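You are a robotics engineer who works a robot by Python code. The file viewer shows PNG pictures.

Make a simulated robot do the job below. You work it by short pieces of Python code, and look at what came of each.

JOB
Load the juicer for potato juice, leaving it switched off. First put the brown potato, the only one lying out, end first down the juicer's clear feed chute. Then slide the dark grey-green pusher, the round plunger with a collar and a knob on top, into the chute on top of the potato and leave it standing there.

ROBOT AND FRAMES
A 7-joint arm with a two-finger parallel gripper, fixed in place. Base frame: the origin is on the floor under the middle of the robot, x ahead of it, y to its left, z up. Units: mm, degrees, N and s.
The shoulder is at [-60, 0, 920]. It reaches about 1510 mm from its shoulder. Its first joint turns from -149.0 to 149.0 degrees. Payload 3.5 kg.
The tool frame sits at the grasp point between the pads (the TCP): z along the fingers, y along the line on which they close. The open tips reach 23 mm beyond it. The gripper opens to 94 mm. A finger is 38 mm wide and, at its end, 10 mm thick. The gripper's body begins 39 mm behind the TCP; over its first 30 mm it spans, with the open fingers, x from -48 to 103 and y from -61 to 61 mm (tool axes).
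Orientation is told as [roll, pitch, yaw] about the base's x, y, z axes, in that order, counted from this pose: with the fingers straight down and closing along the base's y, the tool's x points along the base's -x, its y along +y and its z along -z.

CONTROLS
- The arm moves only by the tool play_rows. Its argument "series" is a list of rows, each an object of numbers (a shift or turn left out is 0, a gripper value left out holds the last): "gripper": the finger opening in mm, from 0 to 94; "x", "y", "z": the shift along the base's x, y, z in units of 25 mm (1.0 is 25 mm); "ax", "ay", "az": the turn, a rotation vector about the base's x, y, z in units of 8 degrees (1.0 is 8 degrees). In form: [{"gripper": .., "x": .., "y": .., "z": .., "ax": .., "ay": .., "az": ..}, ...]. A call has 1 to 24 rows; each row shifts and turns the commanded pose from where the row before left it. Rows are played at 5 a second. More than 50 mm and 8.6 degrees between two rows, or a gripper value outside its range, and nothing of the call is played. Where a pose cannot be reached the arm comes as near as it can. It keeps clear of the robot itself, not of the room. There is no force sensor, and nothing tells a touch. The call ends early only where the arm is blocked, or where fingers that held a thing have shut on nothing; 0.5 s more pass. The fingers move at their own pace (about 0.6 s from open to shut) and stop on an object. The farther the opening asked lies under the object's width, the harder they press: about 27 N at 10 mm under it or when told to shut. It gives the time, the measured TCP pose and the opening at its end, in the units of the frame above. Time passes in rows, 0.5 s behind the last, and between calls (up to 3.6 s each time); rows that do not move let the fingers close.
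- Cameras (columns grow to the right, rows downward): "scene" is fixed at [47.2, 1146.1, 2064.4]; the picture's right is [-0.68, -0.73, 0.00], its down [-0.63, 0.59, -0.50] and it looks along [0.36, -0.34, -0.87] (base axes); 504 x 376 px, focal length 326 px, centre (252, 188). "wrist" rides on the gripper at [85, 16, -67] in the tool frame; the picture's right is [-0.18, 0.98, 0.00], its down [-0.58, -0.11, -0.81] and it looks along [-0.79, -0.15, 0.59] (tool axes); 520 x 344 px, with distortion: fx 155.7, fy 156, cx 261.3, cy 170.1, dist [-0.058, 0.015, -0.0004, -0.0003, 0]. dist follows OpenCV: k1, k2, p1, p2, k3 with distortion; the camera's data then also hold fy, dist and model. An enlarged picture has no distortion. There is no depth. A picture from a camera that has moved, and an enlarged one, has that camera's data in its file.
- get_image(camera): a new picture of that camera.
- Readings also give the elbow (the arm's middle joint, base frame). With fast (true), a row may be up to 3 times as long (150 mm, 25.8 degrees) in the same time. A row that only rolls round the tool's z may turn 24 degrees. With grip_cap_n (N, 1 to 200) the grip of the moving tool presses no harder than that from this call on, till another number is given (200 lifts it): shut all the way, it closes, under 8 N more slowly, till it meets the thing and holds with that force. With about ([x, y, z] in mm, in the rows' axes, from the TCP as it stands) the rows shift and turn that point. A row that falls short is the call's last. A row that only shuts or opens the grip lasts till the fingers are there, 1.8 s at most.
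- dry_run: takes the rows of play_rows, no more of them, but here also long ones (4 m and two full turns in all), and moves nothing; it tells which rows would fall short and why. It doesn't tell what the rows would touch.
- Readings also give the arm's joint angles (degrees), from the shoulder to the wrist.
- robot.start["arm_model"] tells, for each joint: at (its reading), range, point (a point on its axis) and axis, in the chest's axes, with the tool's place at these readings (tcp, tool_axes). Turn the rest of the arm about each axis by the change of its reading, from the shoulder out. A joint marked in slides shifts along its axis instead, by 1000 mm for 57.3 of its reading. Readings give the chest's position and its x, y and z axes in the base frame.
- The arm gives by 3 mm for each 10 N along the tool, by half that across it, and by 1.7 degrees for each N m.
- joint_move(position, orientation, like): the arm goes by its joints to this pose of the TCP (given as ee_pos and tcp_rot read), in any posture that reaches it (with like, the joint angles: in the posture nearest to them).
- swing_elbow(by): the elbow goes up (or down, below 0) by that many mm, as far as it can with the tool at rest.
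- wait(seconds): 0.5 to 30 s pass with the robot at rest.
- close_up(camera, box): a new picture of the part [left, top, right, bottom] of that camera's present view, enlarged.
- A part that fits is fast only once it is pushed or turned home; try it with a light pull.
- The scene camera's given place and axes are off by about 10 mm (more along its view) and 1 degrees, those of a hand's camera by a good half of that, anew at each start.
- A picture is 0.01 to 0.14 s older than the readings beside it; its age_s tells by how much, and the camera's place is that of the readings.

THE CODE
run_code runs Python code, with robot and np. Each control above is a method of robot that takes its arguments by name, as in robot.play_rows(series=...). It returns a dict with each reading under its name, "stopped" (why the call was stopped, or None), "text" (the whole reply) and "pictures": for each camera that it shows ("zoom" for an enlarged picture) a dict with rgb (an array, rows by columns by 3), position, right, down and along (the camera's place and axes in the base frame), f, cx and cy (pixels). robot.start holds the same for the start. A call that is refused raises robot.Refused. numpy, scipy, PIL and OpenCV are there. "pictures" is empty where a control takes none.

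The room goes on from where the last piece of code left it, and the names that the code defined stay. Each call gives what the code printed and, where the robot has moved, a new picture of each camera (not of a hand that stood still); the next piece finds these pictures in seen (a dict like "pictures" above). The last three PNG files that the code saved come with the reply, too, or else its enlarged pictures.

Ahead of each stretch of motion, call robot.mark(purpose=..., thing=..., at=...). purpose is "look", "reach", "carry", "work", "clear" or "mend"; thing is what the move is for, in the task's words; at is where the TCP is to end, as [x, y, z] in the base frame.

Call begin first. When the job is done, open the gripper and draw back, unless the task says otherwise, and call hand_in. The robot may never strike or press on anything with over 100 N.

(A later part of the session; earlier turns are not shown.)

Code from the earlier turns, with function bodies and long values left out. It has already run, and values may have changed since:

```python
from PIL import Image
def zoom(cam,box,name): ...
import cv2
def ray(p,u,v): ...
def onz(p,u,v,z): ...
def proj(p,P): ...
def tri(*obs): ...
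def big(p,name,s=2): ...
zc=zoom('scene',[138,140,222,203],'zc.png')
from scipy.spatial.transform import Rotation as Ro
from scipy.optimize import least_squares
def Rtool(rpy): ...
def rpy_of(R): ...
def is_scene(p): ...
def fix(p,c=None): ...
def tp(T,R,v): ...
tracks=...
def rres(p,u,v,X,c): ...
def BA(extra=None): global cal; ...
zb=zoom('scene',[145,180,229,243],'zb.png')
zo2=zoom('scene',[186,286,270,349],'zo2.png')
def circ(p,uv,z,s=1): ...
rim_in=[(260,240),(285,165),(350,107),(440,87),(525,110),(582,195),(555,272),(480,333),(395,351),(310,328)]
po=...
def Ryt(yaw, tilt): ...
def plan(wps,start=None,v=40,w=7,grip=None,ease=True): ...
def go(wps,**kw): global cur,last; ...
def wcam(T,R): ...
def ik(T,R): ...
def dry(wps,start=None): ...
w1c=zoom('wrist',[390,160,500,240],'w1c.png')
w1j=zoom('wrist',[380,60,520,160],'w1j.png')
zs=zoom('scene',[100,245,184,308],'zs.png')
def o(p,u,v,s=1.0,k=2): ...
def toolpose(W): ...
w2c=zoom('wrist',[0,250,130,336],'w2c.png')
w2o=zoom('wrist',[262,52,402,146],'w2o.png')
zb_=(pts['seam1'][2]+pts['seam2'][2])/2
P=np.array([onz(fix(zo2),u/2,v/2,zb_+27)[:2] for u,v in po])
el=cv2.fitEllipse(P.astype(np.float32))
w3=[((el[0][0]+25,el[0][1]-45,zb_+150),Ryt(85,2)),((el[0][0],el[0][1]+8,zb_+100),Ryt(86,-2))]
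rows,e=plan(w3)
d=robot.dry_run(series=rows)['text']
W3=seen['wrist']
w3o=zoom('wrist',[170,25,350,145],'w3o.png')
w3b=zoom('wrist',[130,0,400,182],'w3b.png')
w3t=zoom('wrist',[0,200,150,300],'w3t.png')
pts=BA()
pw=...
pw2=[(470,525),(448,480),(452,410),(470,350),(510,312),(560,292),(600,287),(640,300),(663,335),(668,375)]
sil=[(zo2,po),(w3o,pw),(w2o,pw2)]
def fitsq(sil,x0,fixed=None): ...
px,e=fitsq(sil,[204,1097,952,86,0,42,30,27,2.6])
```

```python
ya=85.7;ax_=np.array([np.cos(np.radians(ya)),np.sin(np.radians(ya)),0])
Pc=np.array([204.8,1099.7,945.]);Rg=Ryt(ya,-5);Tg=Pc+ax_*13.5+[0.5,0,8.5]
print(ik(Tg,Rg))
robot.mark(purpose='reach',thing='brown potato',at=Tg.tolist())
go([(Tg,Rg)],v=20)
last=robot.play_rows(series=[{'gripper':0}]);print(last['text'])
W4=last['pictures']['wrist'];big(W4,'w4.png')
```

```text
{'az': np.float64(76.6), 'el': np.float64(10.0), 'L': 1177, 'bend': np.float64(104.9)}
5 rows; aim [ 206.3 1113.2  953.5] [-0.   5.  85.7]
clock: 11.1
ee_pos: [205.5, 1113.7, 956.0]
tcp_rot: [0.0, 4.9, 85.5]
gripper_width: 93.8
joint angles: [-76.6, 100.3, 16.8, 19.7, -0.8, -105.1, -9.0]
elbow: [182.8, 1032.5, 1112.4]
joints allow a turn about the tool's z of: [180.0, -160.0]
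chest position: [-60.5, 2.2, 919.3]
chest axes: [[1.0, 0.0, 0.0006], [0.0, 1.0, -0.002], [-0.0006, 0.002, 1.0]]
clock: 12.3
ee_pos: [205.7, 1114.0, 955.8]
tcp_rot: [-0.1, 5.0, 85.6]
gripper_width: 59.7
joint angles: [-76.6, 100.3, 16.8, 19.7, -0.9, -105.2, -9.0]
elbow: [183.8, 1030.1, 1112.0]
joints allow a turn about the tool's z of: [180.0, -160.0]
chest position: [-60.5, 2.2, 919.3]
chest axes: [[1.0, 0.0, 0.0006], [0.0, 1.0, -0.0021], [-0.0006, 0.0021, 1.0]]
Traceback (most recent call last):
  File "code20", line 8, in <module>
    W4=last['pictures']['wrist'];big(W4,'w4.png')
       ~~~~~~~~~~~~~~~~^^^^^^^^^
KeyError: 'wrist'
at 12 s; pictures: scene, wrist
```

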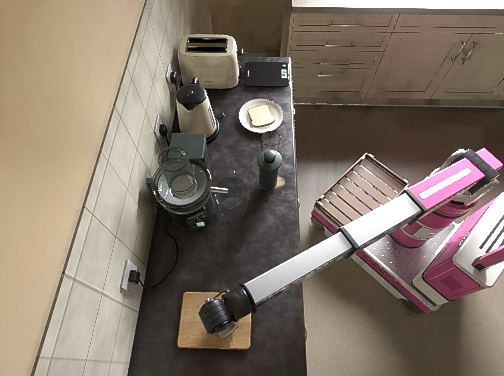

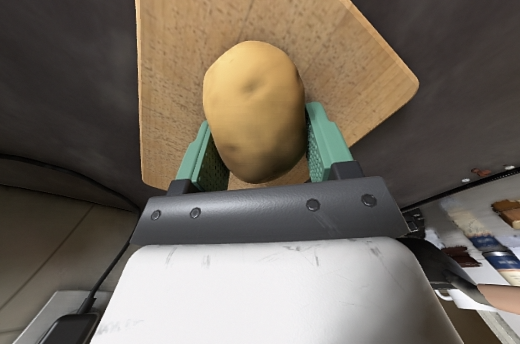

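```python
W4=seen['wrist'];T4,R4=toolpose(W4);print(T4,rpy_of(R4))
w4o=zoom('wrist',[140,25,380,190],'w4o.png');big(w4o,'w4o.png')
# rim edges: (picture, points, 0 outer/1 inner, 0 top/1 bottom)
rimobs=[(zc,[(238,245),(265,158),(340,92),(440,68),(540,95)],0,0),(zc,[(395,381),(490,360),(570,297),(607,215)],0,1),(zc,rim_in,1,0),
(w2c,[(0,482),(100,478),(260,462),(450,431),(600,400),(750,361),(830,333),(876,306)],0,0),
(w2c,[(100,421),(260,406),(450,377),(600,349),(750,313),(850,280),(888,258)],0,1),
(w2c,[(42,393),(100,362),(300,314),(540,274),(750,253),(830,252),(852,260)],1,1),
(w2c,[(100,404),(300,351),(530,307),(720,290)],1,0),
(w1c,[(220,575),(350,576),(480,573),(580,568),(636,560)],0,0),(w1c,[(624,527),(480,541),(350,544)],0,1)]
def ringres(q,uv,c,r,z,k=2):
    th=np.linspace(0,2*np.pi,1440);C=np.c_[c[0]+r*np.cos(th),c[1]+r*np.sin(th),np.full(len(th),z)];out=[]
    pp=proj(q,C);sc=((C.mean(0)-q['position'])@q['along'])/q['f']
    for u,v in uv:
        x=np.array([(u+.5)/k-.5,(v+.5)/k-.5]);i=min(np.argmin(((pp-x)**2).sum(1)),len(th)-2);t=pp[i+1]-pp[i];t/=np.linalg.norm(t)
        out.append(((x-pp[i])@[-t[1],t[0]])*sc)
    return np.array(out)
def fitrim(obs,x0=[600,937,1265,44.5,39,6]):
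    f=lambda x:np.concatenate([ringres(fix(p),uv,x[:2],x[3+a],x[2]-b*x[5]) for p,uv,a,b in obs])
    s=least_squares(f,x0,diff_step=1e-5);print(s.x.round(1),s.fun.round(1));return s.x
ch=fitrim(rimobs)
```

```text
[ 206.07461918 1114.12913742  954.70714989] [-0.01428895  5.145169   85.5008748 ]
w4o.png (347, 520, 3) {'position': array([ 183.9, 1036.5, 1029.3]), 'right': array([-0.9655,  0.2597, -0.0174]), 'down': array([0.1587, 0.6405, 0.7514]), 'along': array([ 0.2063,  0.7227, -0.6596]), 'f': 311.0, 'cx': 262.3, 'cy': 305.5, 'age_s': 0.034}
[ 600.4  938.7 1266.2   44.6   39.3    5.8] [-0.5 -0.5  0.3  0.6  0.6 -0.8 -1.4 -1.5  0.7 -0.7 -0.9  0.1  0.1  0.3  0.9 -0.5 -0.6 -0.5 -0.1  0.6  0.5  0.  -0.1 -0.3 -0.4 -0.4 -1.   0.  -0.1  0.1  0.2
  0.4  0.5 -0.7  0.7 -0.1 -0.  -0.  -0.2 -0.8 -1.4 -0.3 -0.6 -1.  -0.5 -0.4 -0.4 -0.2 -0.3 -0.4 -0.4 -0.6 -0.4]
at 12 s; pictures: w4o.png
```

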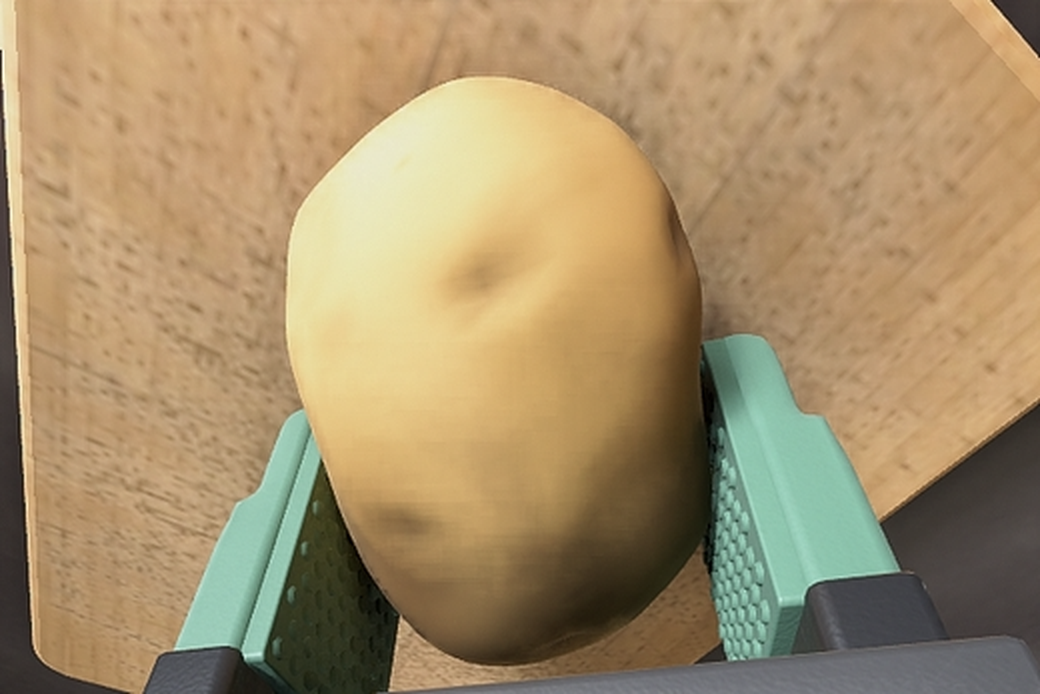

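```python
pw4=[(485,76),(560,92),(620,128),(665,185),(695,260),(702,330),(704,440),(700,530),(665,590),(600,642),(515,665),(450,655),(400,615),(345,520),(305,410),(287,310),(292,225),(340,158),(410,100)]
px4,e=fitsq(sil+[(w4o,pw4)],px);print(px4.round(1),e)
Tg_m=np.array([205.8,1114,955.4]);pin=Rg.T@(px4[:3]-Tg_m);print('potato in tool',pin.round(1))
pin[1]=0
Rc=Ryt(55,85);CH=ch[:3].copy()
Tc=CH-Rc@pin;Tc[2]=CH[2]+25.5;print('final',Tc,'free end z',(Tc+Rc@pin)[2]-42)
Th=Tc+[0,0,55]
w5=[(Tg+[3,-3,55],Ryt(ya,-1)),((330,1075,1200),Ryt(72,45)),((490,1000,1335),Ryt(61,76)),(Th,Rc)]
print([ik(*w) for w in w5])
rows,e=plan(w5);d=robot.dry_run(series=rows)['text'];print(len(rows),d)
print('lid top',tri((fix(w1j),695/2,545/2),(fix(w1j),695/2,545/2+1e-3))[0] if 0 else [circ(zc,[(352,500),(390,575),(450,607),(520,615),(600,594),(665,535),(683,465),(660,395)],z,2).round(1) for z in(1130,1145,1160)])
if 'every row' in d:
    robot.mark(purpose='carry',thing='brown potato',at=Tc.tolist())
    go(w5)
```

```text
[ 205.1 1099.7  943.7   84.7   -2.6   42.5   30.2   27.     2.5] 0.8197993586179669
potato in tool [13.2 -0.3 12.9]
final [ 593.72050348  929.06854846 1291.68784931] free end z 1235.3794566140991
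[{'az': np.float64(76.4), 'el': np.float64(12.8), 'L': 1174, 'bend': np.float64(103.8)}, {'az': np.float64(69.8), 'el': np.float64(21.4), 'L': 1098, 'bend': np.float64(66.5)}, {'az': np.float64(61.2), 'el': np.float64(25.1), 'L': 1076, 'bend': np.float64(39.1)}, {'az': np.float64(54.8), 'el': np.float64(24.6), 'L': 1061, 'bend': np.float64(29.6)}]
17 every row is in reach
lid top [array([ 606.5,  935.2, 1130. ,   45.4,    0.7]), array([ 597.5,  938.6, 1145. ,   44.7,    0.7]), array([ 588.5,  941.9, 1160. ,   44. ,    0.7])]
17 rows; aim [ 593.7  929.1 1346.7] [  0. -85.  55.]
clock: 13.6
ee_pos: [237.0, 1100.9, 1088.1]
tcp_rot: [-1.4, -15.3, 81.4]
gripper_width: 0.0
joint angles: [-74.8, 107.1, 15.9, 18.7, 0.4, -91.6, -6.3]
elbow: [203.8, 965.3, 1225.4]
joints allow a turn about the tool's z of: [170.0, -160.0]
chest position: [-60.5, 2.0, 919.3]
chest axes: [[1.0, 0.0002, 0.0005], [-0.0002, 1.0, -0.0019], [-0.0005, 0.0019, 1.0]]
stopped in row 5: the held thing left the tool; the commanded pose is now the measured one
STOPPED stopped in row 5: the held thing left the tool; the commanded pose is now the measured one
at 14 s; pictures: scene, wrist
```

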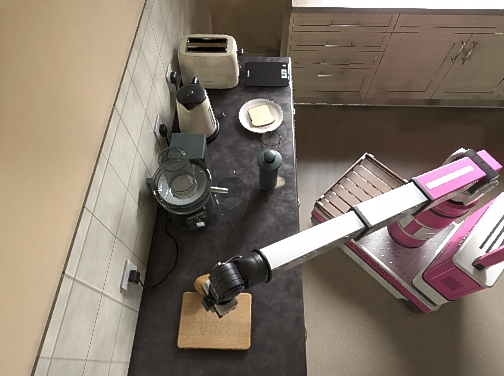

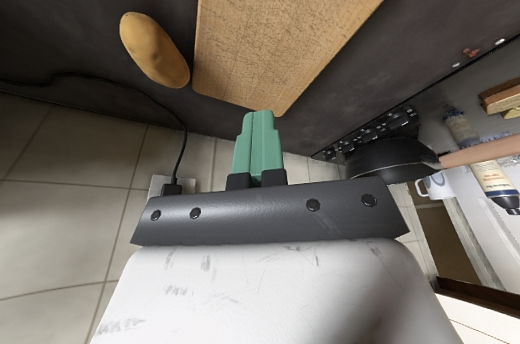

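```python
W5=seen['wrist'];S5=seen['scene'];T5,R5=toolpose(W5);print(T5,rpy_of(R5))
zo5=zoom('scene',[165,255,249,318],'zo5.png');big(zo5,'zo5.png')
w5o=zoom('wrist',[80,0,240,106],'w5o.png');big(w5o,'w5o.png')
r=robot.get_image(camera='wrist');print(np.abs(r['pictures']['wrist']['rgb'].astype(int)-W5['rgb']).mean());big(r['pictures']['wrist'],'w5.png')
```

```text
[ 238.37980666 1102.20725858 1088.16810721] [ -1.47445988 -15.24654987  81.28422114]
zo5.png (376, 504, 3) {'position': array([  47.2, 1146.1, 2064.4]), 'right': array([-0.6845, -0.729 ,  0.    ]), 'down': array([-0.6313,  0.5927, -0.5002]), 'along': array([ 0.3646, -0.3424, -0.8659]), 'f': 1948.8, 'cx': 520.6, 'cy': -399.9, 'age_s': 0.077}
w5o.png (347, 520, 3) {'position': array([ 205.9, 1006.1, 1130.3]), 'right': array([-0.9431,  0.3318,  0.0223]), 'down': array([0.1387, 0.3315, 0.9332]), 'along': array([ 0.3022,  0.8831, -0.3587]), 'f': 470.3, 'cx': 581.9, 'cy': 541.7, 'age_s': 0.029}
6.940716308884913
at 15 s; pictures: zo5.png, w5o.png, w5.png
```

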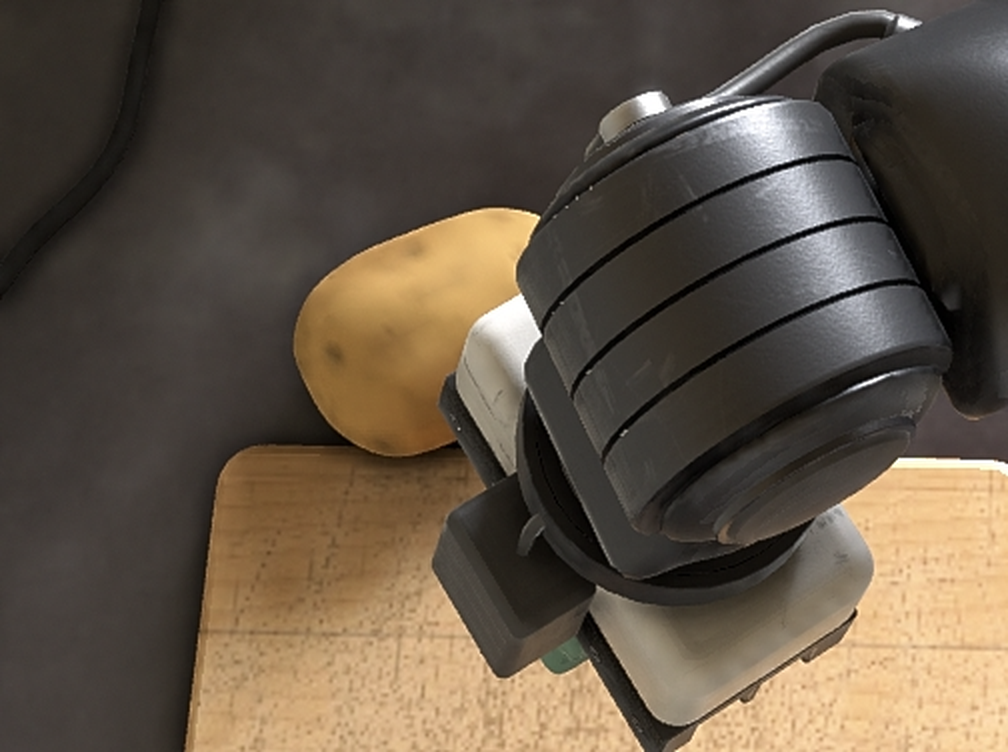

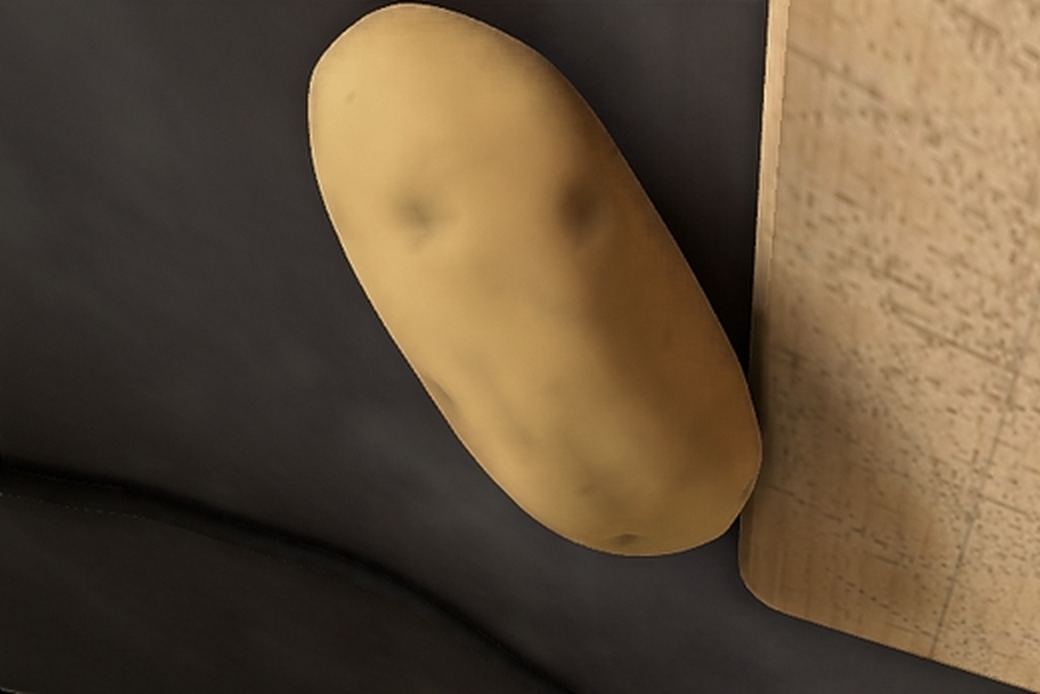

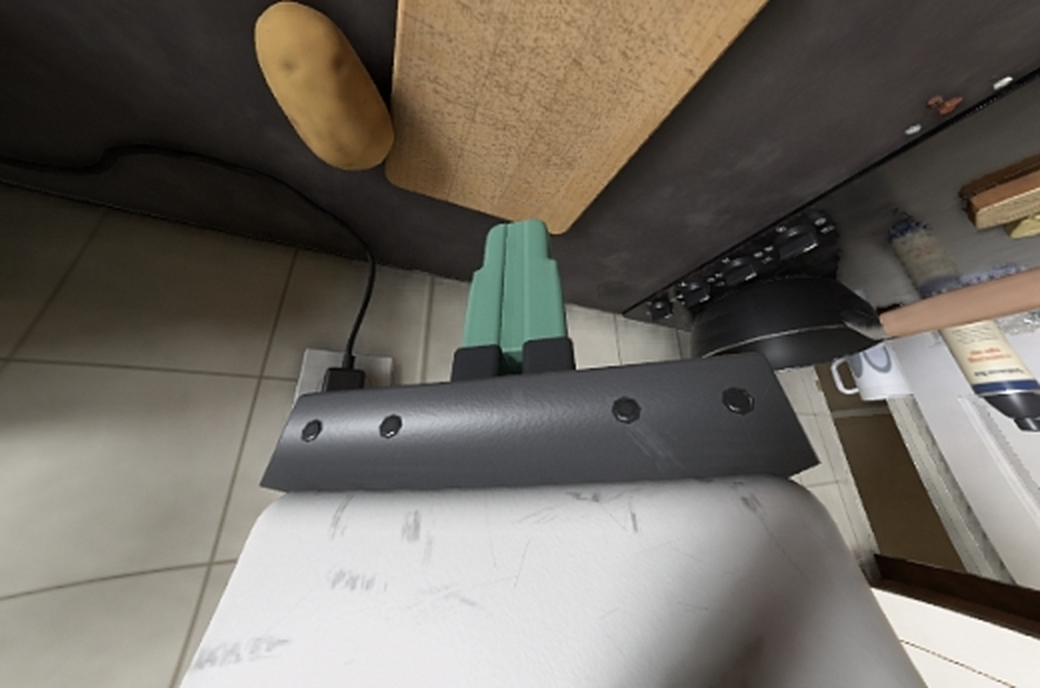

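```python
po5=[(538,215),(490,208),(440,220),(390,240),(345,262),(310,292),(294,340),(300,380),(322,415),(355,443),(390,457),(425,452),(455,440)]
pw5=[(410,3),(460,14),(540,54),(590,108),(640,185),(700,285),(745,375),(762,445),(752,495),(725,535),(680,551),(630,556),(570,541),(515,503),(465,448),(420,378),(370,300),(330,215),(310,130),(313,70),(350,25)]
px5,e=fitsq([(zo5,po5),(w5o,pw5)],[365,1100,930,70,0,42,30,26,2.6]);print(px5.round(1),e)
print('eye3',tri((fix(zo5),335/2,351/2),(fix(w5o),626/2,540/2)))
be=[onz(fix(w5o),770/2,0,914),onz(fix(w5o),740/2,540/2,914),onz(fix(zo5),260/2,445/2,920),onz(fix(zo5),980/2,459/2,920)];print(np.round(be))
print('old',onz(fix(zo2),20/2,71/2,920).round(),onz(fix(zo2),740/2,88/2,920).round())
# top view
def topview(p,z,c,half=100,s=4):
    g=(np.arange(2*half*s)+.5)/s-half;X,Y=np.meshgrid(c[0]+g,c[1]-g)
    uv=proj(fix(p),np.c_[X.ravel(),Y.ravel(),np.full(X.size,z)]).astype(np.float32)
    return cv2.remap(p['rgb'],uv[:,0].reshape(X.shape),uv[:,1].reshape(X.shape),cv2.INTER_LINEAR)
c=px5[:2];im=topview(zo5,925,c)
def tv(P):return tuple(np.round([(P[0]-c[0]+100)*4,(c[1]-P[1]+100)*4]).astype(int).tolist())
cv2.line(im,tv(be[2]),tv(be[3]),(255,0,0),1)
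Rg2=Ryt(px5[3],0)
for off,colr in((0,(0,255,0)),):
  for sg in(1,-1):
    q=[tv(tp(px5[:3],Rg2,[x-off,sg*y,0])) for x,y in[(-19,37),(19,37),(19,47),(-19,47)]];cv2.polylines(im,[np.array(q)],True,colr,1)
th=np.linspace(0,2*np.pi,80);n=px5[8]
q=[tv(tp(px5[:3],Rg2,[px5[5]*np.sign(np.cos(t))*abs(np.cos(t))**(2/n),px5[6]*np.sign(np.sin(t))*abs(np.sin(t))**(2/n),0])) for t in th];cv2.polylines(im,[np.array(q)],True,(0,255,255),1)
Image.fromarray(im).save('tv.png')
```

```text
[ 352.1 1089.1  935.6   68.3    3.7   43.3   29.6   22.1    2.4] 1.079390301474095
eye3 (array([ 365.07140549, 1116.7611971 ,  949.20876699]), [0.6573312973539739, 0.6573312973535935])
[[ 293. 1070.  914.]
 [ 368. 1146.  914.]
 [ 367. 1148.  920.]
 [ 223. 1003.  920.]]
old [ 366. 1146.  920.] [ 221. 1001.  920.]
at 15 s; pictures: tv.png
```

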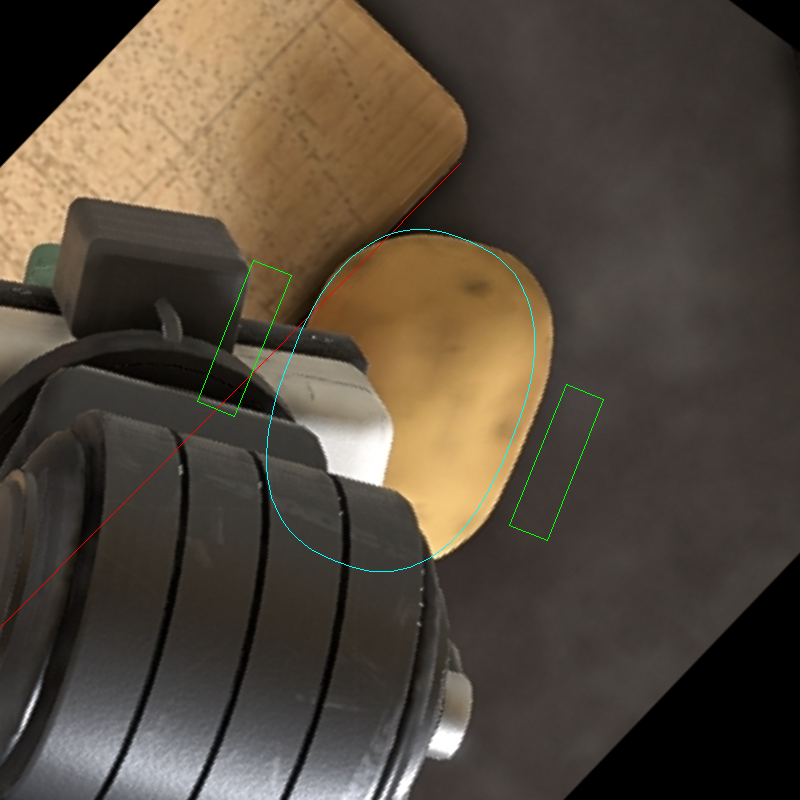

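```python
cur=[np.array([237.6,1101.5,1088.1]),Rtool([-1.4,-15.3,81.4])]
w6=[((354,1094,1005),Ryt(68,-3))];print(ik(*w6[0]))
rows,e=plan(w6,grip=80,v=30);d=robot.dry_run(series=rows)['text'];print(len(rows),d)
if 'every row' in d:
    robot.mark(purpose='mend',thing='brown potato',at=[354,1094,950])
    go(w6,grip=80,v=30)
```

```text
{'az': np.float64(69.2), 'el': np.float64(12.3), 'L': 1206, 'bend': np.float64(105.3)}
6 every row is in reach
6 rows; aim [ 354. 1094. 1005.] [-0.  3. 68.]
clock: 16.1
ee_pos: [355.8, 1095.1, 1004.3]
tcp_rot: [0.0, 3.0, 67.8]
gripper_width: 79.8
joint angles: [-69.1, 102.5, 17.7, 20.4, 0.2, -105.3, 1.4]
elbow: [323.1, 1010.7, 1160.8]
joints allow a turn about the tool's z of: [170.0, -170.0]
chest position: [-60.4, 2.2, 919.3]
chest axes: [[1.0, 0.0001, 0.0004], [-0.0001, 1.0, -0.002], [-0.0004, 0.002, 1.0]]
at 16 s; pictures: scene, wrist
```

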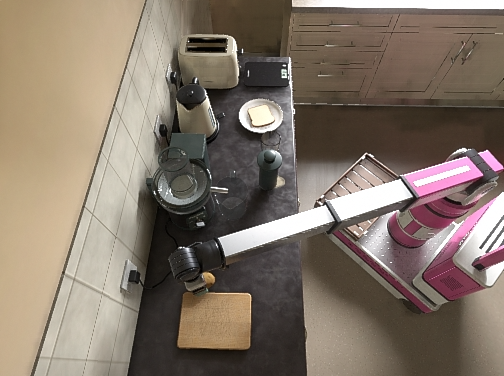

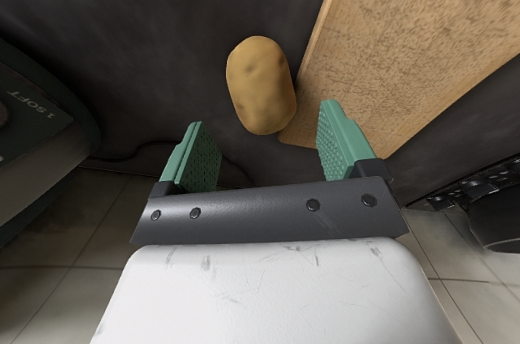

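```python
W6=seen['wrist'];T6,R6=toolpose(W6);print(T6,rpy_of(R6))
def gam(p,g=.6):
    q=dict(p);q['rgb']=(255*(p['rgb']/255.)**g).astype(np.uint8);return q
w6o=zoom('wrist',[180,25,370,152],'w6o.png');big(gam(w6o,.7),'w6o.png')
w6w=zoom('wrist',[20,110,200,230],'w6w.png');big(gam(w6w,.5),'w6w.png')
zo6=zoom('scene',[165,255,249,318],'zo6.png');big(zo6,'zo6.png')
```

```text
[ 355.76079825 1094.5153859  1004.52491079] [ 0.03938994  2.9870475  67.8398179 ]
w6o.png (347, 520, 3) {'position': array([ 310.1, 1024.7, 1076.1]), 'right': array([-0.841 ,  0.5409, -0.0096]), 'down': array([0.3354, 0.5352, 0.7753]), 'along': array([ 0.4245,  0.6488, -0.6316]), 'f': 400.6, 'cx': 221.9, 'cy': 393.1, 'age_s': 0.048}
w6w.png (347, 520, 3) {'position': array([ 310.1, 1024.7, 1076.1]), 'right': array([-0.841 ,  0.5409, -0.0096]), 'down': array([0.3354, 0.5352, 0.7753]), 'along': array([ 0.4245,  0.6488, -0.6316]), 'f': 422.9, 'cx': 687.7, 'cy': 173.2, 'age_s': 0.048}
zo6.png (376, 504, 3) {'position': array([  47.2, 1146.1, 2064.4]), 'right': array([-0.6845, -0.729 ,  0.    ]), 'down': array([-0.6313,  0.5927, -0.5002]), 'along': array([ 0.3646, -0.3424, -0.8659]), 'f': 1948.8, 'cx': 520.6, 'cy': -399.9, 'age_s': 0.063}
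at 16 s; pictures: w6o.png, w6w.png, zo6.png
```

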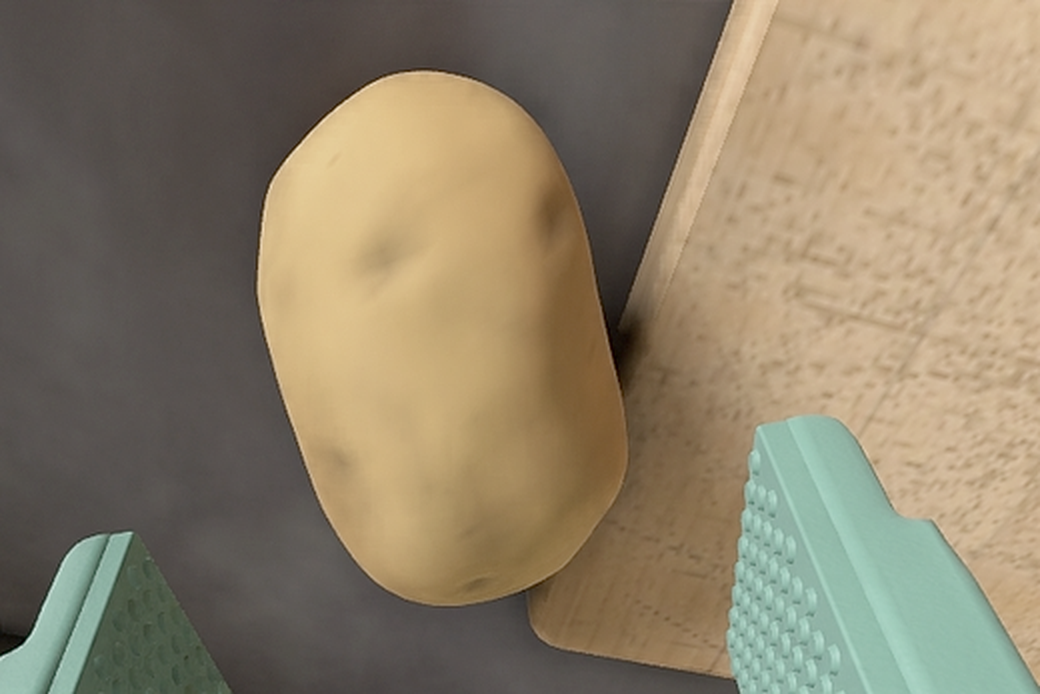

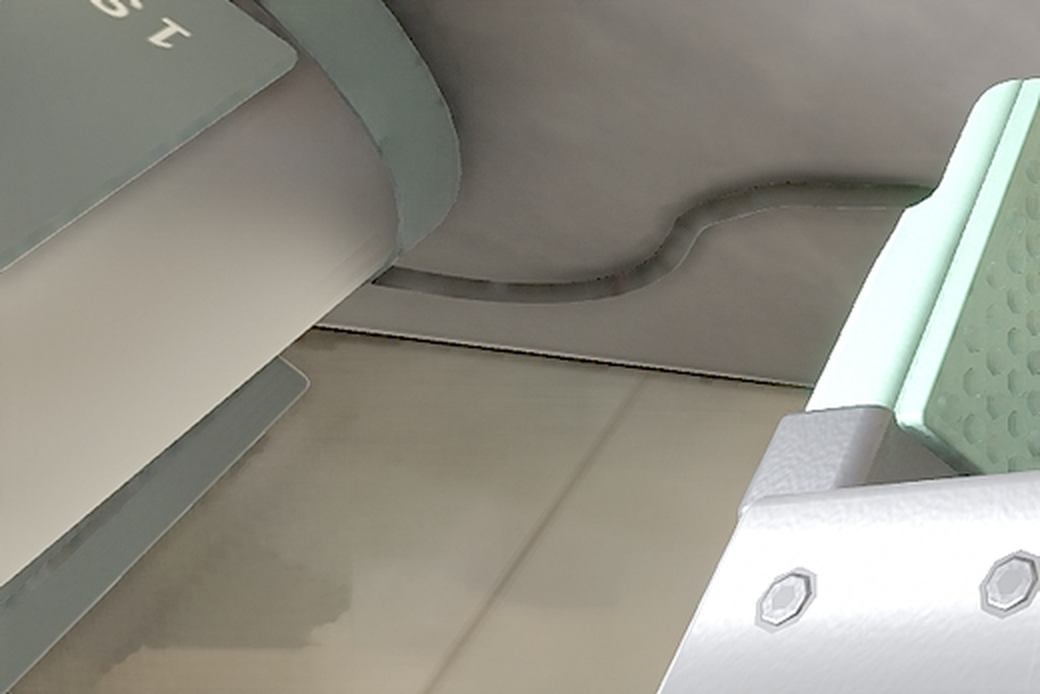

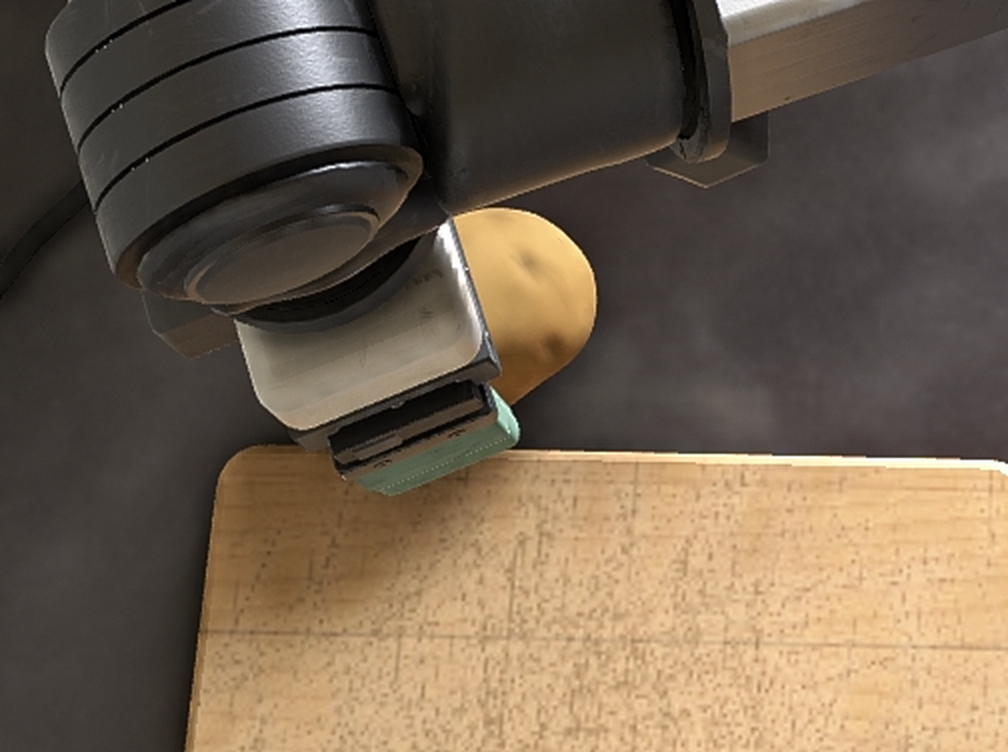

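```python
tracks['e1b']=[o(w6o,381,257),o(w5o,414,211),o(zo6,526,262)]
tracks['e4b']=[o(w6o,551,214),o(w5o,579,208),o(zo6,553,346)]
tracks['e3b']=[o(w6o,477,584),o(w5o,626,540),o(zo5,335,351)]
tracks['e2b']=[o(w6o,338,461),o(zo5,414,249)]
tracks['one']=[o(w6w,170,34),o(zb,578,567)]
pts=BA()
pw6=[(425,70),(480,83),(530,120),(565,180),(590,260),(610,350),(625,420),(626,475),(602,520),(560,570),(505,597),(445,606),(390,593),(345,540),(310,460),(280,375),(257,290),(261,220),(272,178),(320,120),(375,82)]
po6=[(540,217),(575,245),(595,285),(594,320),(575,358),(540,385),(515,402)]
px6,e=fitsq([(zo5,po5),(w5o,pw5),(w6o,pw6),(zo6,po6)],px5);print(px6.round(1),e)
for z in(900,905,910):
    print(z,[onz(fix(w6w),u/2,v/2,z)[:2].sum().round(1) for u,v in[(318,326),(640,368),(810,386)]],[onz(fix(zs),u/2,v/2,z)[:2].sum().round(1) for u,v in[(610,0),(558,262)]],onz(fix(zb),78/2,750/2,z)[:2].sum().round(1))
    print(circ(w6w,[(386,0),(425,62),(452,120),(462,170),(450,212),(415,248)],z,2).round(1))
print(onz(fix(w6o),733/2,0,907),onz(fix(w6o),620/2,325/2,907),onz(fix(w6o),778/2,0,923),onz(fix(w6o),665/2,295/2,923))
```

```text
cal [ 1.43 -0.39  5.4  -1.    0.21  0.42 -0.78  6.31  7.23 -0.26 -0.34  0.09] 
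sd [3.98 2.58 2.21 0.11 0.2  0.12 0.72 0.7  1.21 0.17 0.11 0.09] rms 0.39
corner [936.   25.6 905.6] [3.3 3.7 6.1] [np.float64(1.1), np.float64(1.1)]
logor [997.7 261.8 927.4] [2.  1.6 2. ] [np.float64(0.4), np.float64(0.5), np.float64(0.7)]
logoH [967.9 291.1 927.7] [2.  1.6 1.9] [np.float64(0.2), np.float64(0.0), np.float64(0.2)]
sc1 [ 949.8  104.9 1118.4] [1.4 1.1 1.2] [np.float64(0.0), np.float64(0.0)]
sc2 [ 949.2   86.6 1118.8] [1.7 1.1 1.3] [np.float64(0.3), np.float64(0.3)]
sc3 [ 951.4   41.1 1117.6] [3.2 2.9 2.2] [np.float64(0.2), np.float64(0.2)]
g_tr [ 825.4  644.8 1069.8] [1.9 1.  1.8] [np.float64(0.2), np.float64(0.2)]
g_tl [ 837.9  625.6 1069.2] [1.9 1.  1.8] [np.float64(0.5), np.float64(0.5)]
g_br [814.7 639.8 960. ] [2.1 1.1 2.2] [np.float64(0.3), np.float64(0.3)]
bin1 [ 694.5  757.5 1135.6] [1.9 1.4 1.9] [np.float64(0.2), np.float64(0.2)]
bin2 [ 779.3  840.9 1134.9] [2.1 1.5 2. ] [np.float64(0.3), np.float64(0.3)]
tile1 [ 537.9 1195.3 1056.9] [1.8 1.4 1.6] [np.float64(0.5), np.float64(0.9), np.float64(1.3)]
mark [1021.7  288.2  945.6] [1.7 1.3 1.6] [np.float64(0.5), np.float64(0.6), np.float64(0.3)]
seam1 [ 178.4 1028.4  924.9] [1.1 1.5 2.1] [np.float64(0.1), np.float64(0.1)]
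seam2 [ 148.1 1058.6  924.8] [1.2 1.5 2.1] [np.float64(0.2), np.float64(0.2)]
eye1 [ 199.6 1068.   966.3] [1.2 1.4 4.8] [np.float64(0.2), np.float64(0.2)]
eye2 [ 218.  1094.2  967.4] [1.2 1.5 3.3] [np.float64(0.2), np.float64(0.2)]
eye3 [ 203.  1126.6  965.6] [1.1 1.6 2.6] [np.float64(0.1), np.float64(0.1)]
eye4 [ 178.2 1072.7  953.6] [1.  1.4 4.4] [np.float64(0.4), np.float64(0.4)]
e1b [ 346.5 1060.4  950.8] [1.4 1.2 2.7] [np.float64(0.2), np.float64(0.5), np.float64(0.5)]
e4b [ 324.6 1069.9  946.7] [1.2 1.2 2.5] [np.float64(0.3), np.float64(0.4), np.float64(0.6)]
e3b [ 364.4 1115.3  949.7] [1.4 1.4 2.2] [np.float64(0.7), np.float64(0.5), np.float64(0.2)]
e2b [ 371.6 1081.4  947.8] [1.8 1.4 3.9] [np.float64(0.2), np.float64(0.2)]
one [521.8 987.4 953.3] [2.1 1.1 2.2] [np.float64(0.2), np.float64(0.2)]
[array([-1.7,  0.7]), array([ 2.6, -0.2]), array([-1.1,  0.4]), array([-0.3, -0.2]), array([ 0.8, -0.5]), array([ 0.6, -0.1]), array([-0.6,  0. ]), array([-0.6, -0.1]), array([-0.8,  0.4]), array([ 1. , -0.4])]
[ 352.9 1088.1  933.6   72.6   -1.6   42.    29.    23.     2.5] 0.9383131250939263
900 [np.float64(1746.0), np.float64(1748.5), np.float64(1746.0)] [np.float64(1734.9), np.float64(1736.8)] 1734.6
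[636.1 912.  900.  113.1   0.2]
905 [np.float64(1734.7), np.float64(1737.1), np.float64(1734.7)] [np.float64(1732.5), np.float64(1734.5)] 1732.3
[627.  915.5 905.  109.9   0.2]
910 [np.float64(1723.5), np.float64(1725.8), np.float64(1723.4)] [np.float64(1730.2), np.float64(1732.1)] 1730.0
[617.9 918.9 910.  106.7   0.1]
[ 291.6741419  1071.61228713  907.        ] [ 324.43048406 1104.94102432  907.        ] [ 288.80614323 1071.25401888  923.        ] [ 315.17203515 1097.80520414  923.        ]
at 16 s; pictures: none, as the robot has not moved
```

```python
ya=71;a_=np.array([np.cos(np.radians(ya)),np.sin(np.radians(ya)),0]);l_=np.array([-a_[1],a_[0],0])
Rg=Ryt(ya,-3);B=np.array([352.9,1088.1,0])+4*a_
off=np.array([-1.2,-0.6,0])
robot.mark(purpose='mend',thing='brown potato',at=(B-35*l_+[0,0,933]).tolist())
r1,e1=plan([(B+off+[0,0,953],Rg)],v=20)
r2,e2=plan([(B+off-38*l_+[0,0,952.5],Rg)],start=e1,v=10)
r3,e3=plan([(B+off-35*l_+[0,0,933],Rg)],start=e2,v=8)
rows=r1+r2+r3;d=robot.dry_run(series=rows)['text'];print(len(rows),d)
if 'every row' in d:
    last=robot.play_rows(series=rows);cur=e3;print(e3[0],last['text'])
```

```text
11 every row is in reach
[ 386.09542276 1079.8871889   933.        ] clock: 18.6
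ee_pos: [388.0, 1080.6, 934.2]
tcp_rot: [-0.1, 3.0, 70.8]
gripper_width: 79.7
joint angles: [-67.5, 99.1, 17.4, 20.0, -0.2, -102.0, -3.3]
elbow: [352.2, 994.6, 1094.7]
joints allow a turn about the tool's z of: [170.0, -160.0]
chest position: [-60.4, 2.0, 919.3]
chest axes: [[1.0, -0.0001, 0.0005], [0.0001, 1.0, -0.0018], [-0.0005, 0.0018, 1.0]]
at 19 s; pictures: scene, wrist
```

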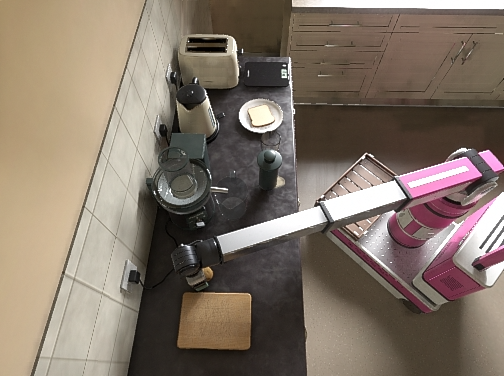

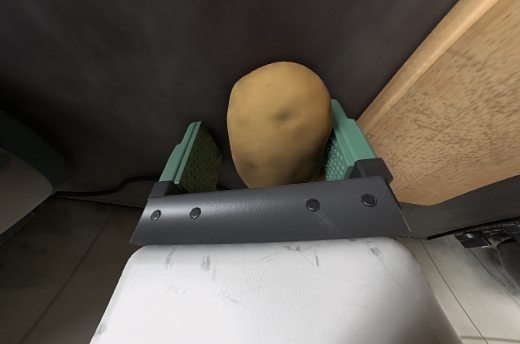

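```python
W7=seen['wrist'];T7,R7=toolpose(W7);print(T7,rpy_of(R7))
w7o=zoom('wrist',[150,35,400,202],'w7o.png');big(gam(w7o,.6),'w7o.png')
zo7=zoom('scene',[160,245,244,308],'zo7.png');big(zo7,'zo7.png')
```

```text
[ 387.20634907 1081.94524947  934.29618061] [ 0.02090362  3.08079144 70.77622384]
w7o.png (347, 520, 3) {'position': array([ 345.2, 1010. , 1005.9]), 'right': array([-0.8676,  0.497 , -0.01  ]), 'down': array([0.3077, 0.5528, 0.7743]), 'along': array([ 0.3904,  0.6688, -0.6327]), 'f': 306.6, 'cx': 230.6, 'cy': 280.8, 'age_s': 0.032}
zo7.png (376, 504, 3) {'position': array([  47.2, 1146.1, 2064.4]), 'right': array([-0.6845, -0.729 ,  0.    ]), 'down': array([-0.6313,  0.5927, -0.5002]), 'along': array([ 0.3646, -0.3424, -0.8659]), 'f': 1948.8, 'cx': 550.4, 'cy': -340.2, 'age_s': 0.113}
at 19 s; pictures: w7o.png, zo7.png
```

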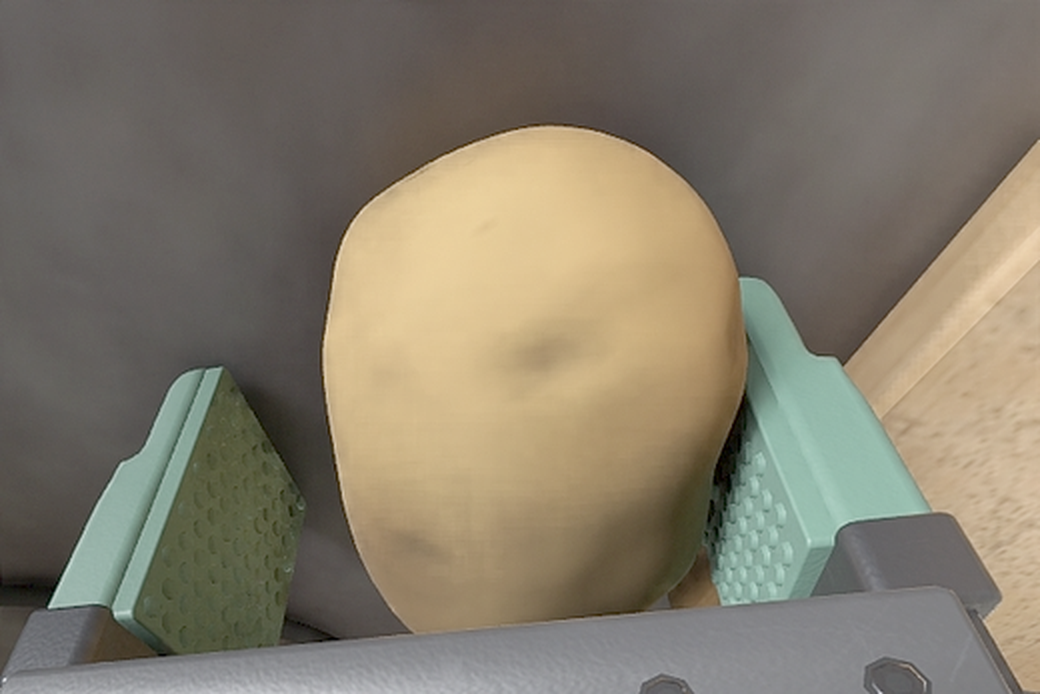

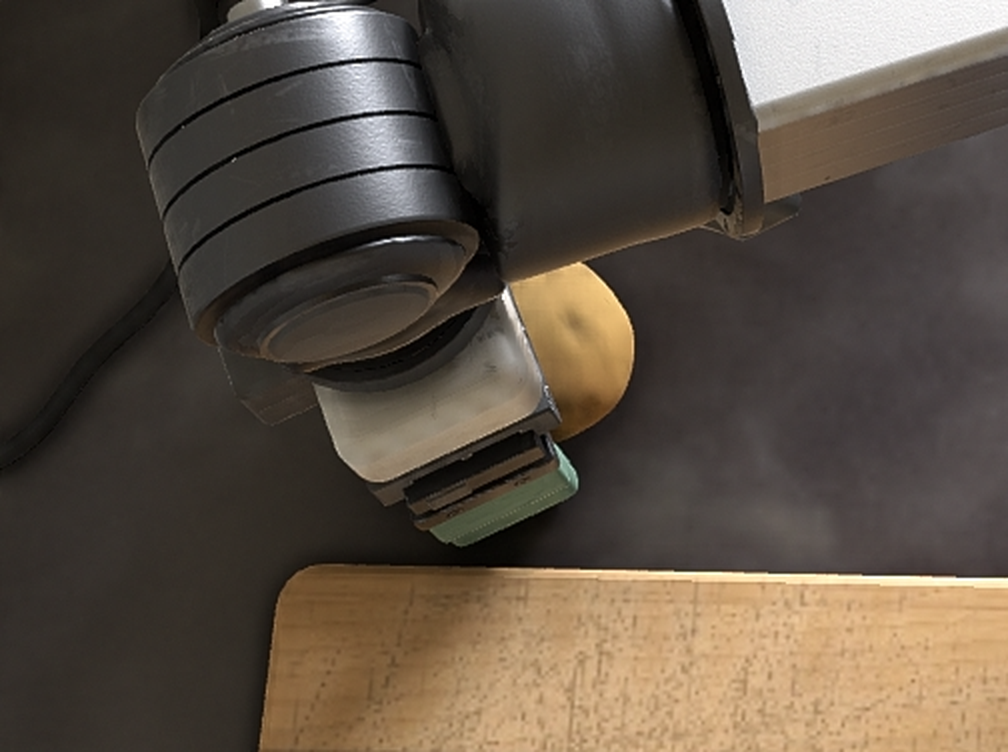

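```python
robot.mark(purpose='mend',thing='brown potato',at=(cur[0]+[0,0,25]).tolist())
s=5*l_/25
last=robot.play_rows(series=[{'gripper':69,'x':s[0],'y':s[1]},{'gripper':0}]);cur[0]=cur[0]+5*l_;print(last['gripper_width'],last['ee_pos'])
w8a=zoom('wrist',[150,35,400,202],'w8a.png');big(gam(w8a,.6),'w8a.png')
if 52<last['gripper_width']<66:
    robot.mark(purpose='carry',thing='brown potato',at=Tc.tolist())
    go([(cur[0]+[0,0,25],Rg)],v=7)
    w8b=zoom('wrist',[150,35,400,202],'w8b.png');big(gam(w8b,.6),'w8b.png')
```

```text
57.8 [383.4, 1083.4, 934.5]
w8a.png (347, 520, 3) {'position': array([ 342.6, 1011.2, 1006.7]), 'right': array([-0.8672,  0.4978, -0.011 ]), 'down': array([0.3058, 0.5498, 0.7773]), 'along': array([ 0.3929,  0.6708, -0.629 ]), 'f': 306.6, 'cx': 230.6, 'cy': 280.8, 'age_s': 0.029}
4 rows; aim [ 381.4 1081.5  958. ] [ 0.  3. 71.]
clock: 21.1
ee_pos: [382.0, 1082.2, 956.6]
tcp_rot: [-0.1, 2.9, 70.8]
gripper_width: 57.8
joint angles: [-67.8, 100.2, 17.5, 20.0, -0.2, -103.0, -3.0]
elbow: [346.0, 998.1, 1112.9]
joints allow a turn about the tool's z of: [170.0, -170.0]
chest position: [-60.4, 2.2, 919.3]
chest axes: [[1.0, 0.0, 0.0004], [0.0, 1.0, -0.0021], [-0.0004, 0.0021, 1.0]]
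w8b.png (347, 520, 3) {'position': array([ 340. , 1010.4, 1027.6]), 'right': array([-0.8671,  0.498 , -0.0123]), 'down': array([0.3059, 0.5517, 0.7759]), 'along': array([ 0.3933,  0.6691, -0.6306]), 'f': 306.6, 'cx': 230.6, 'cy': 280.8, 'age_s': 0.05}
at 21 s; pictures: scene, wrist, w8a.png, w8b.png
```

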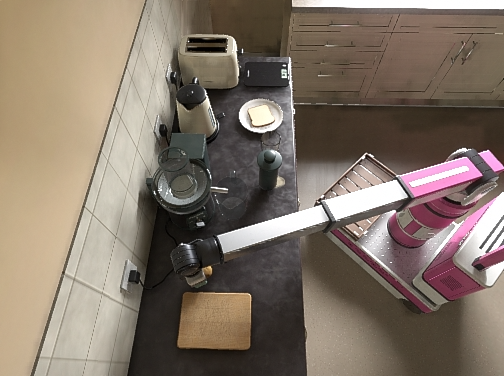

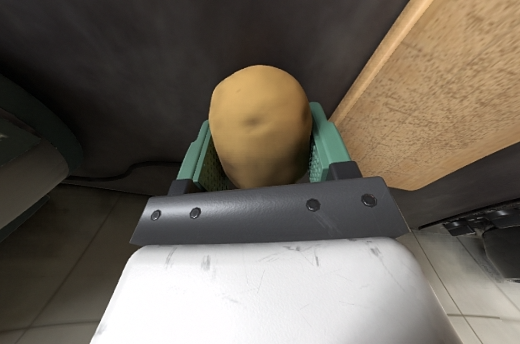

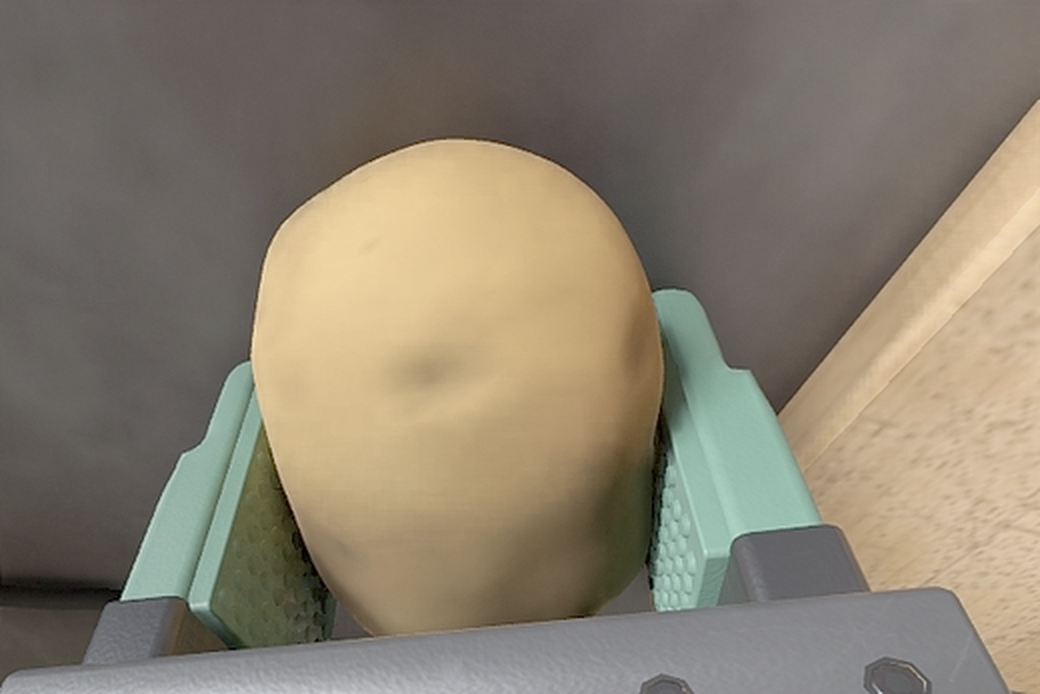

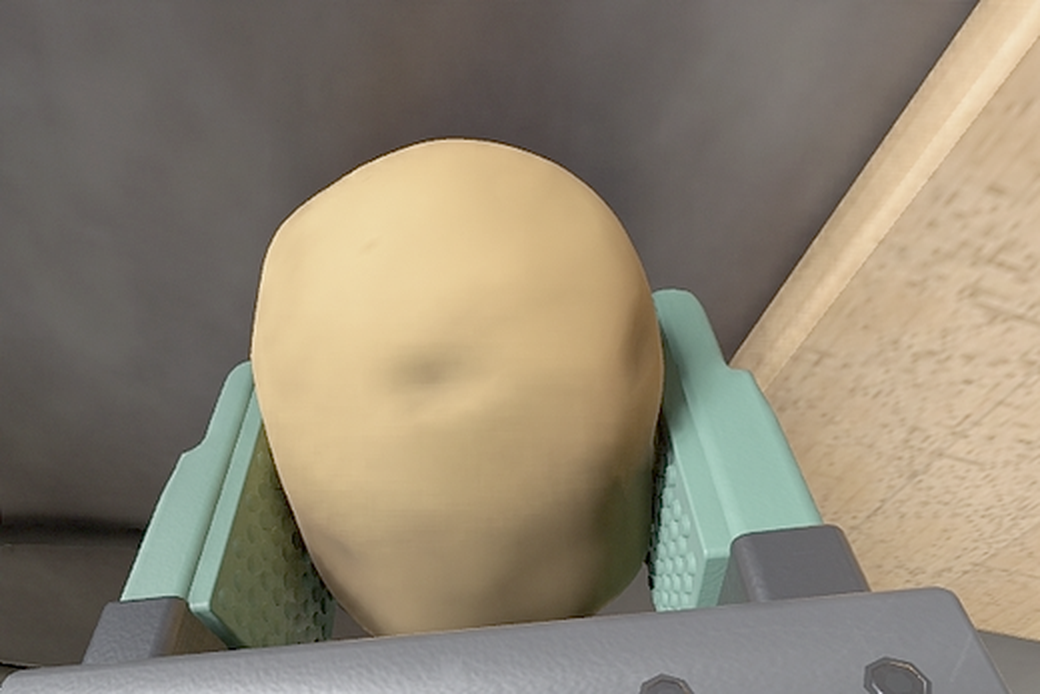

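```python
pw8=[(455,138),(520,150),(580,183),(625,235),(652,295),(664,360),(657,420),(648,500),(640,570),(600,612),(370,634),(325,580),(290,510),(265,430),(251,355),(258,290),(280,225),(340,180),(400,150)]
def fitpos(sil,Rt,c0,ax=(42.2,29.8,24.5),n=2.5):
    rays=[ray(fix(p),u/2,v/2) for p,uv in sil for u,v in uv];O=np.array([a for a,b in rays]);D=np.array([b for a,b in rays])
    def f(c):
        t=((c-O)*D).sum(1)[:,None]+np.linspace(-45,45,361)[None]
        Q=np.abs((O[:,None]+D[:,None]*t[...,None]-c)@Rt)/ax
        return (((Q[...,0]**n+np.hypot(Q[...,1],Q[...,2])**n)**(1/n)).min(1)-1)*30
    s=least_squares(f,c0);return s.x,np.std(s.fun)
T8,R8=toolpose(w8b);c,e=fitpos([(w8b,pw8)],Ryt(71,0),T8);pin=R8.T@(c-T8);print(pin,e);pin[1]=0
Rc=Ryt(55,87);Tc=CH-Rc@pin;Tc[2]=CH[2]+26;Th=Tc+[0,0,40];print(Tc)
w8=[((385,1080,1030),Ryt(70,8)),((410,1062,1210),Ryt(66,52)),((490,1008,1325),Ryt(60,80)),(Th,Rc)]
print([ik(*w) for w in w8])
rows,e=plan(w8,v=35);d=robot.dry_run(series=rows)['text'];print(len(rows),d)
if 'every row' in d and np.linalg.norm(pin)<12:
    robot.mark(purpose='carry',thing='brown potato',at=Tc.tolist())
    go(w8,v=35)
    z9=zoom('scene',[132,120,216,183],'z9.png');big(z9,'z9.png')
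    w9=zoom('wrist',[150,35,400,202],'w9.png');big(w9,'w9.png')
```

```text
[7.23592074 1.14831233 2.73197286] 0.914324955944792
[ 599.09020644  936.73727905 1292.18784931]
[{'az': np.float64(67.5), 'el': np.float64(13.7), 'L': 1178, 'bend': np.float64(95.7)}, {'az': np.float64(66.1), 'el': np.float64(21.1), 'L': 1099, 'bend': np.float64(59.1)}, {'az': np.float64(61.6), 'el': np.float64(23.9), 'L': 1071, 'bend': np.float64(34.0)}, {'az': np.float64(54.8), 'el': np.float64(23.4), 'L': 1060, 'bend': np.float64(26.4)}]
18 every row is in reach
18 rows; aim [ 599.1  936.7 1332.2] [  0. -87.  55.]
clock: 25.6
ee_pos: [598.6, 939.6, 1330.7]
tcp_rot: [-2.2, -86.9, 57.0]
gripper_width: 57.8
joint angles: [-54.9, 113.5, 13.9, 16.1, 0.1, -26.6, -0.1]
elbow: [449.4, 722.3, 1302.0]
joints allow a turn about the tool's z of: [170.0, -170.0]
chest position: [-60.3, 1.8, 919.3]
chest axes: [[1.0, -0.0001, 0.0003], [0.0001, 1.0, -0.0016], [-0.0003, 0.0016, 1.0]]
z9.png (376, 504, 3) {'position': array([  47.2, 1146.1, 2064.4]), 'right': array([-0.6845, -0.729 ,  0.    ]), 'down': array([-0.6313,  0.5927, -0.5002]), 'along': array([ 0.3646, -0.3424, -0.8659]), 'f': 1948.8, 'cx': 717.5, 'cy': 405.8, 'age_s': 0.065}
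w9.png (347, 520, 3) {'position': array([ 546.1,  889. , 1250.8]), 'right': array([-0.7976,  0.575 ,  0.1825]), 'down': array([-0.3565, -0.6933,  0.6263]), 'along': array([0.4866, 0.4344, 0.7579]), 'f': 306.6, 'cx': 230.6, 'cy': 280.8, 'age_s': 0.05}
at 26 s; pictures: scene, wrist, z9.png, w9.png
```

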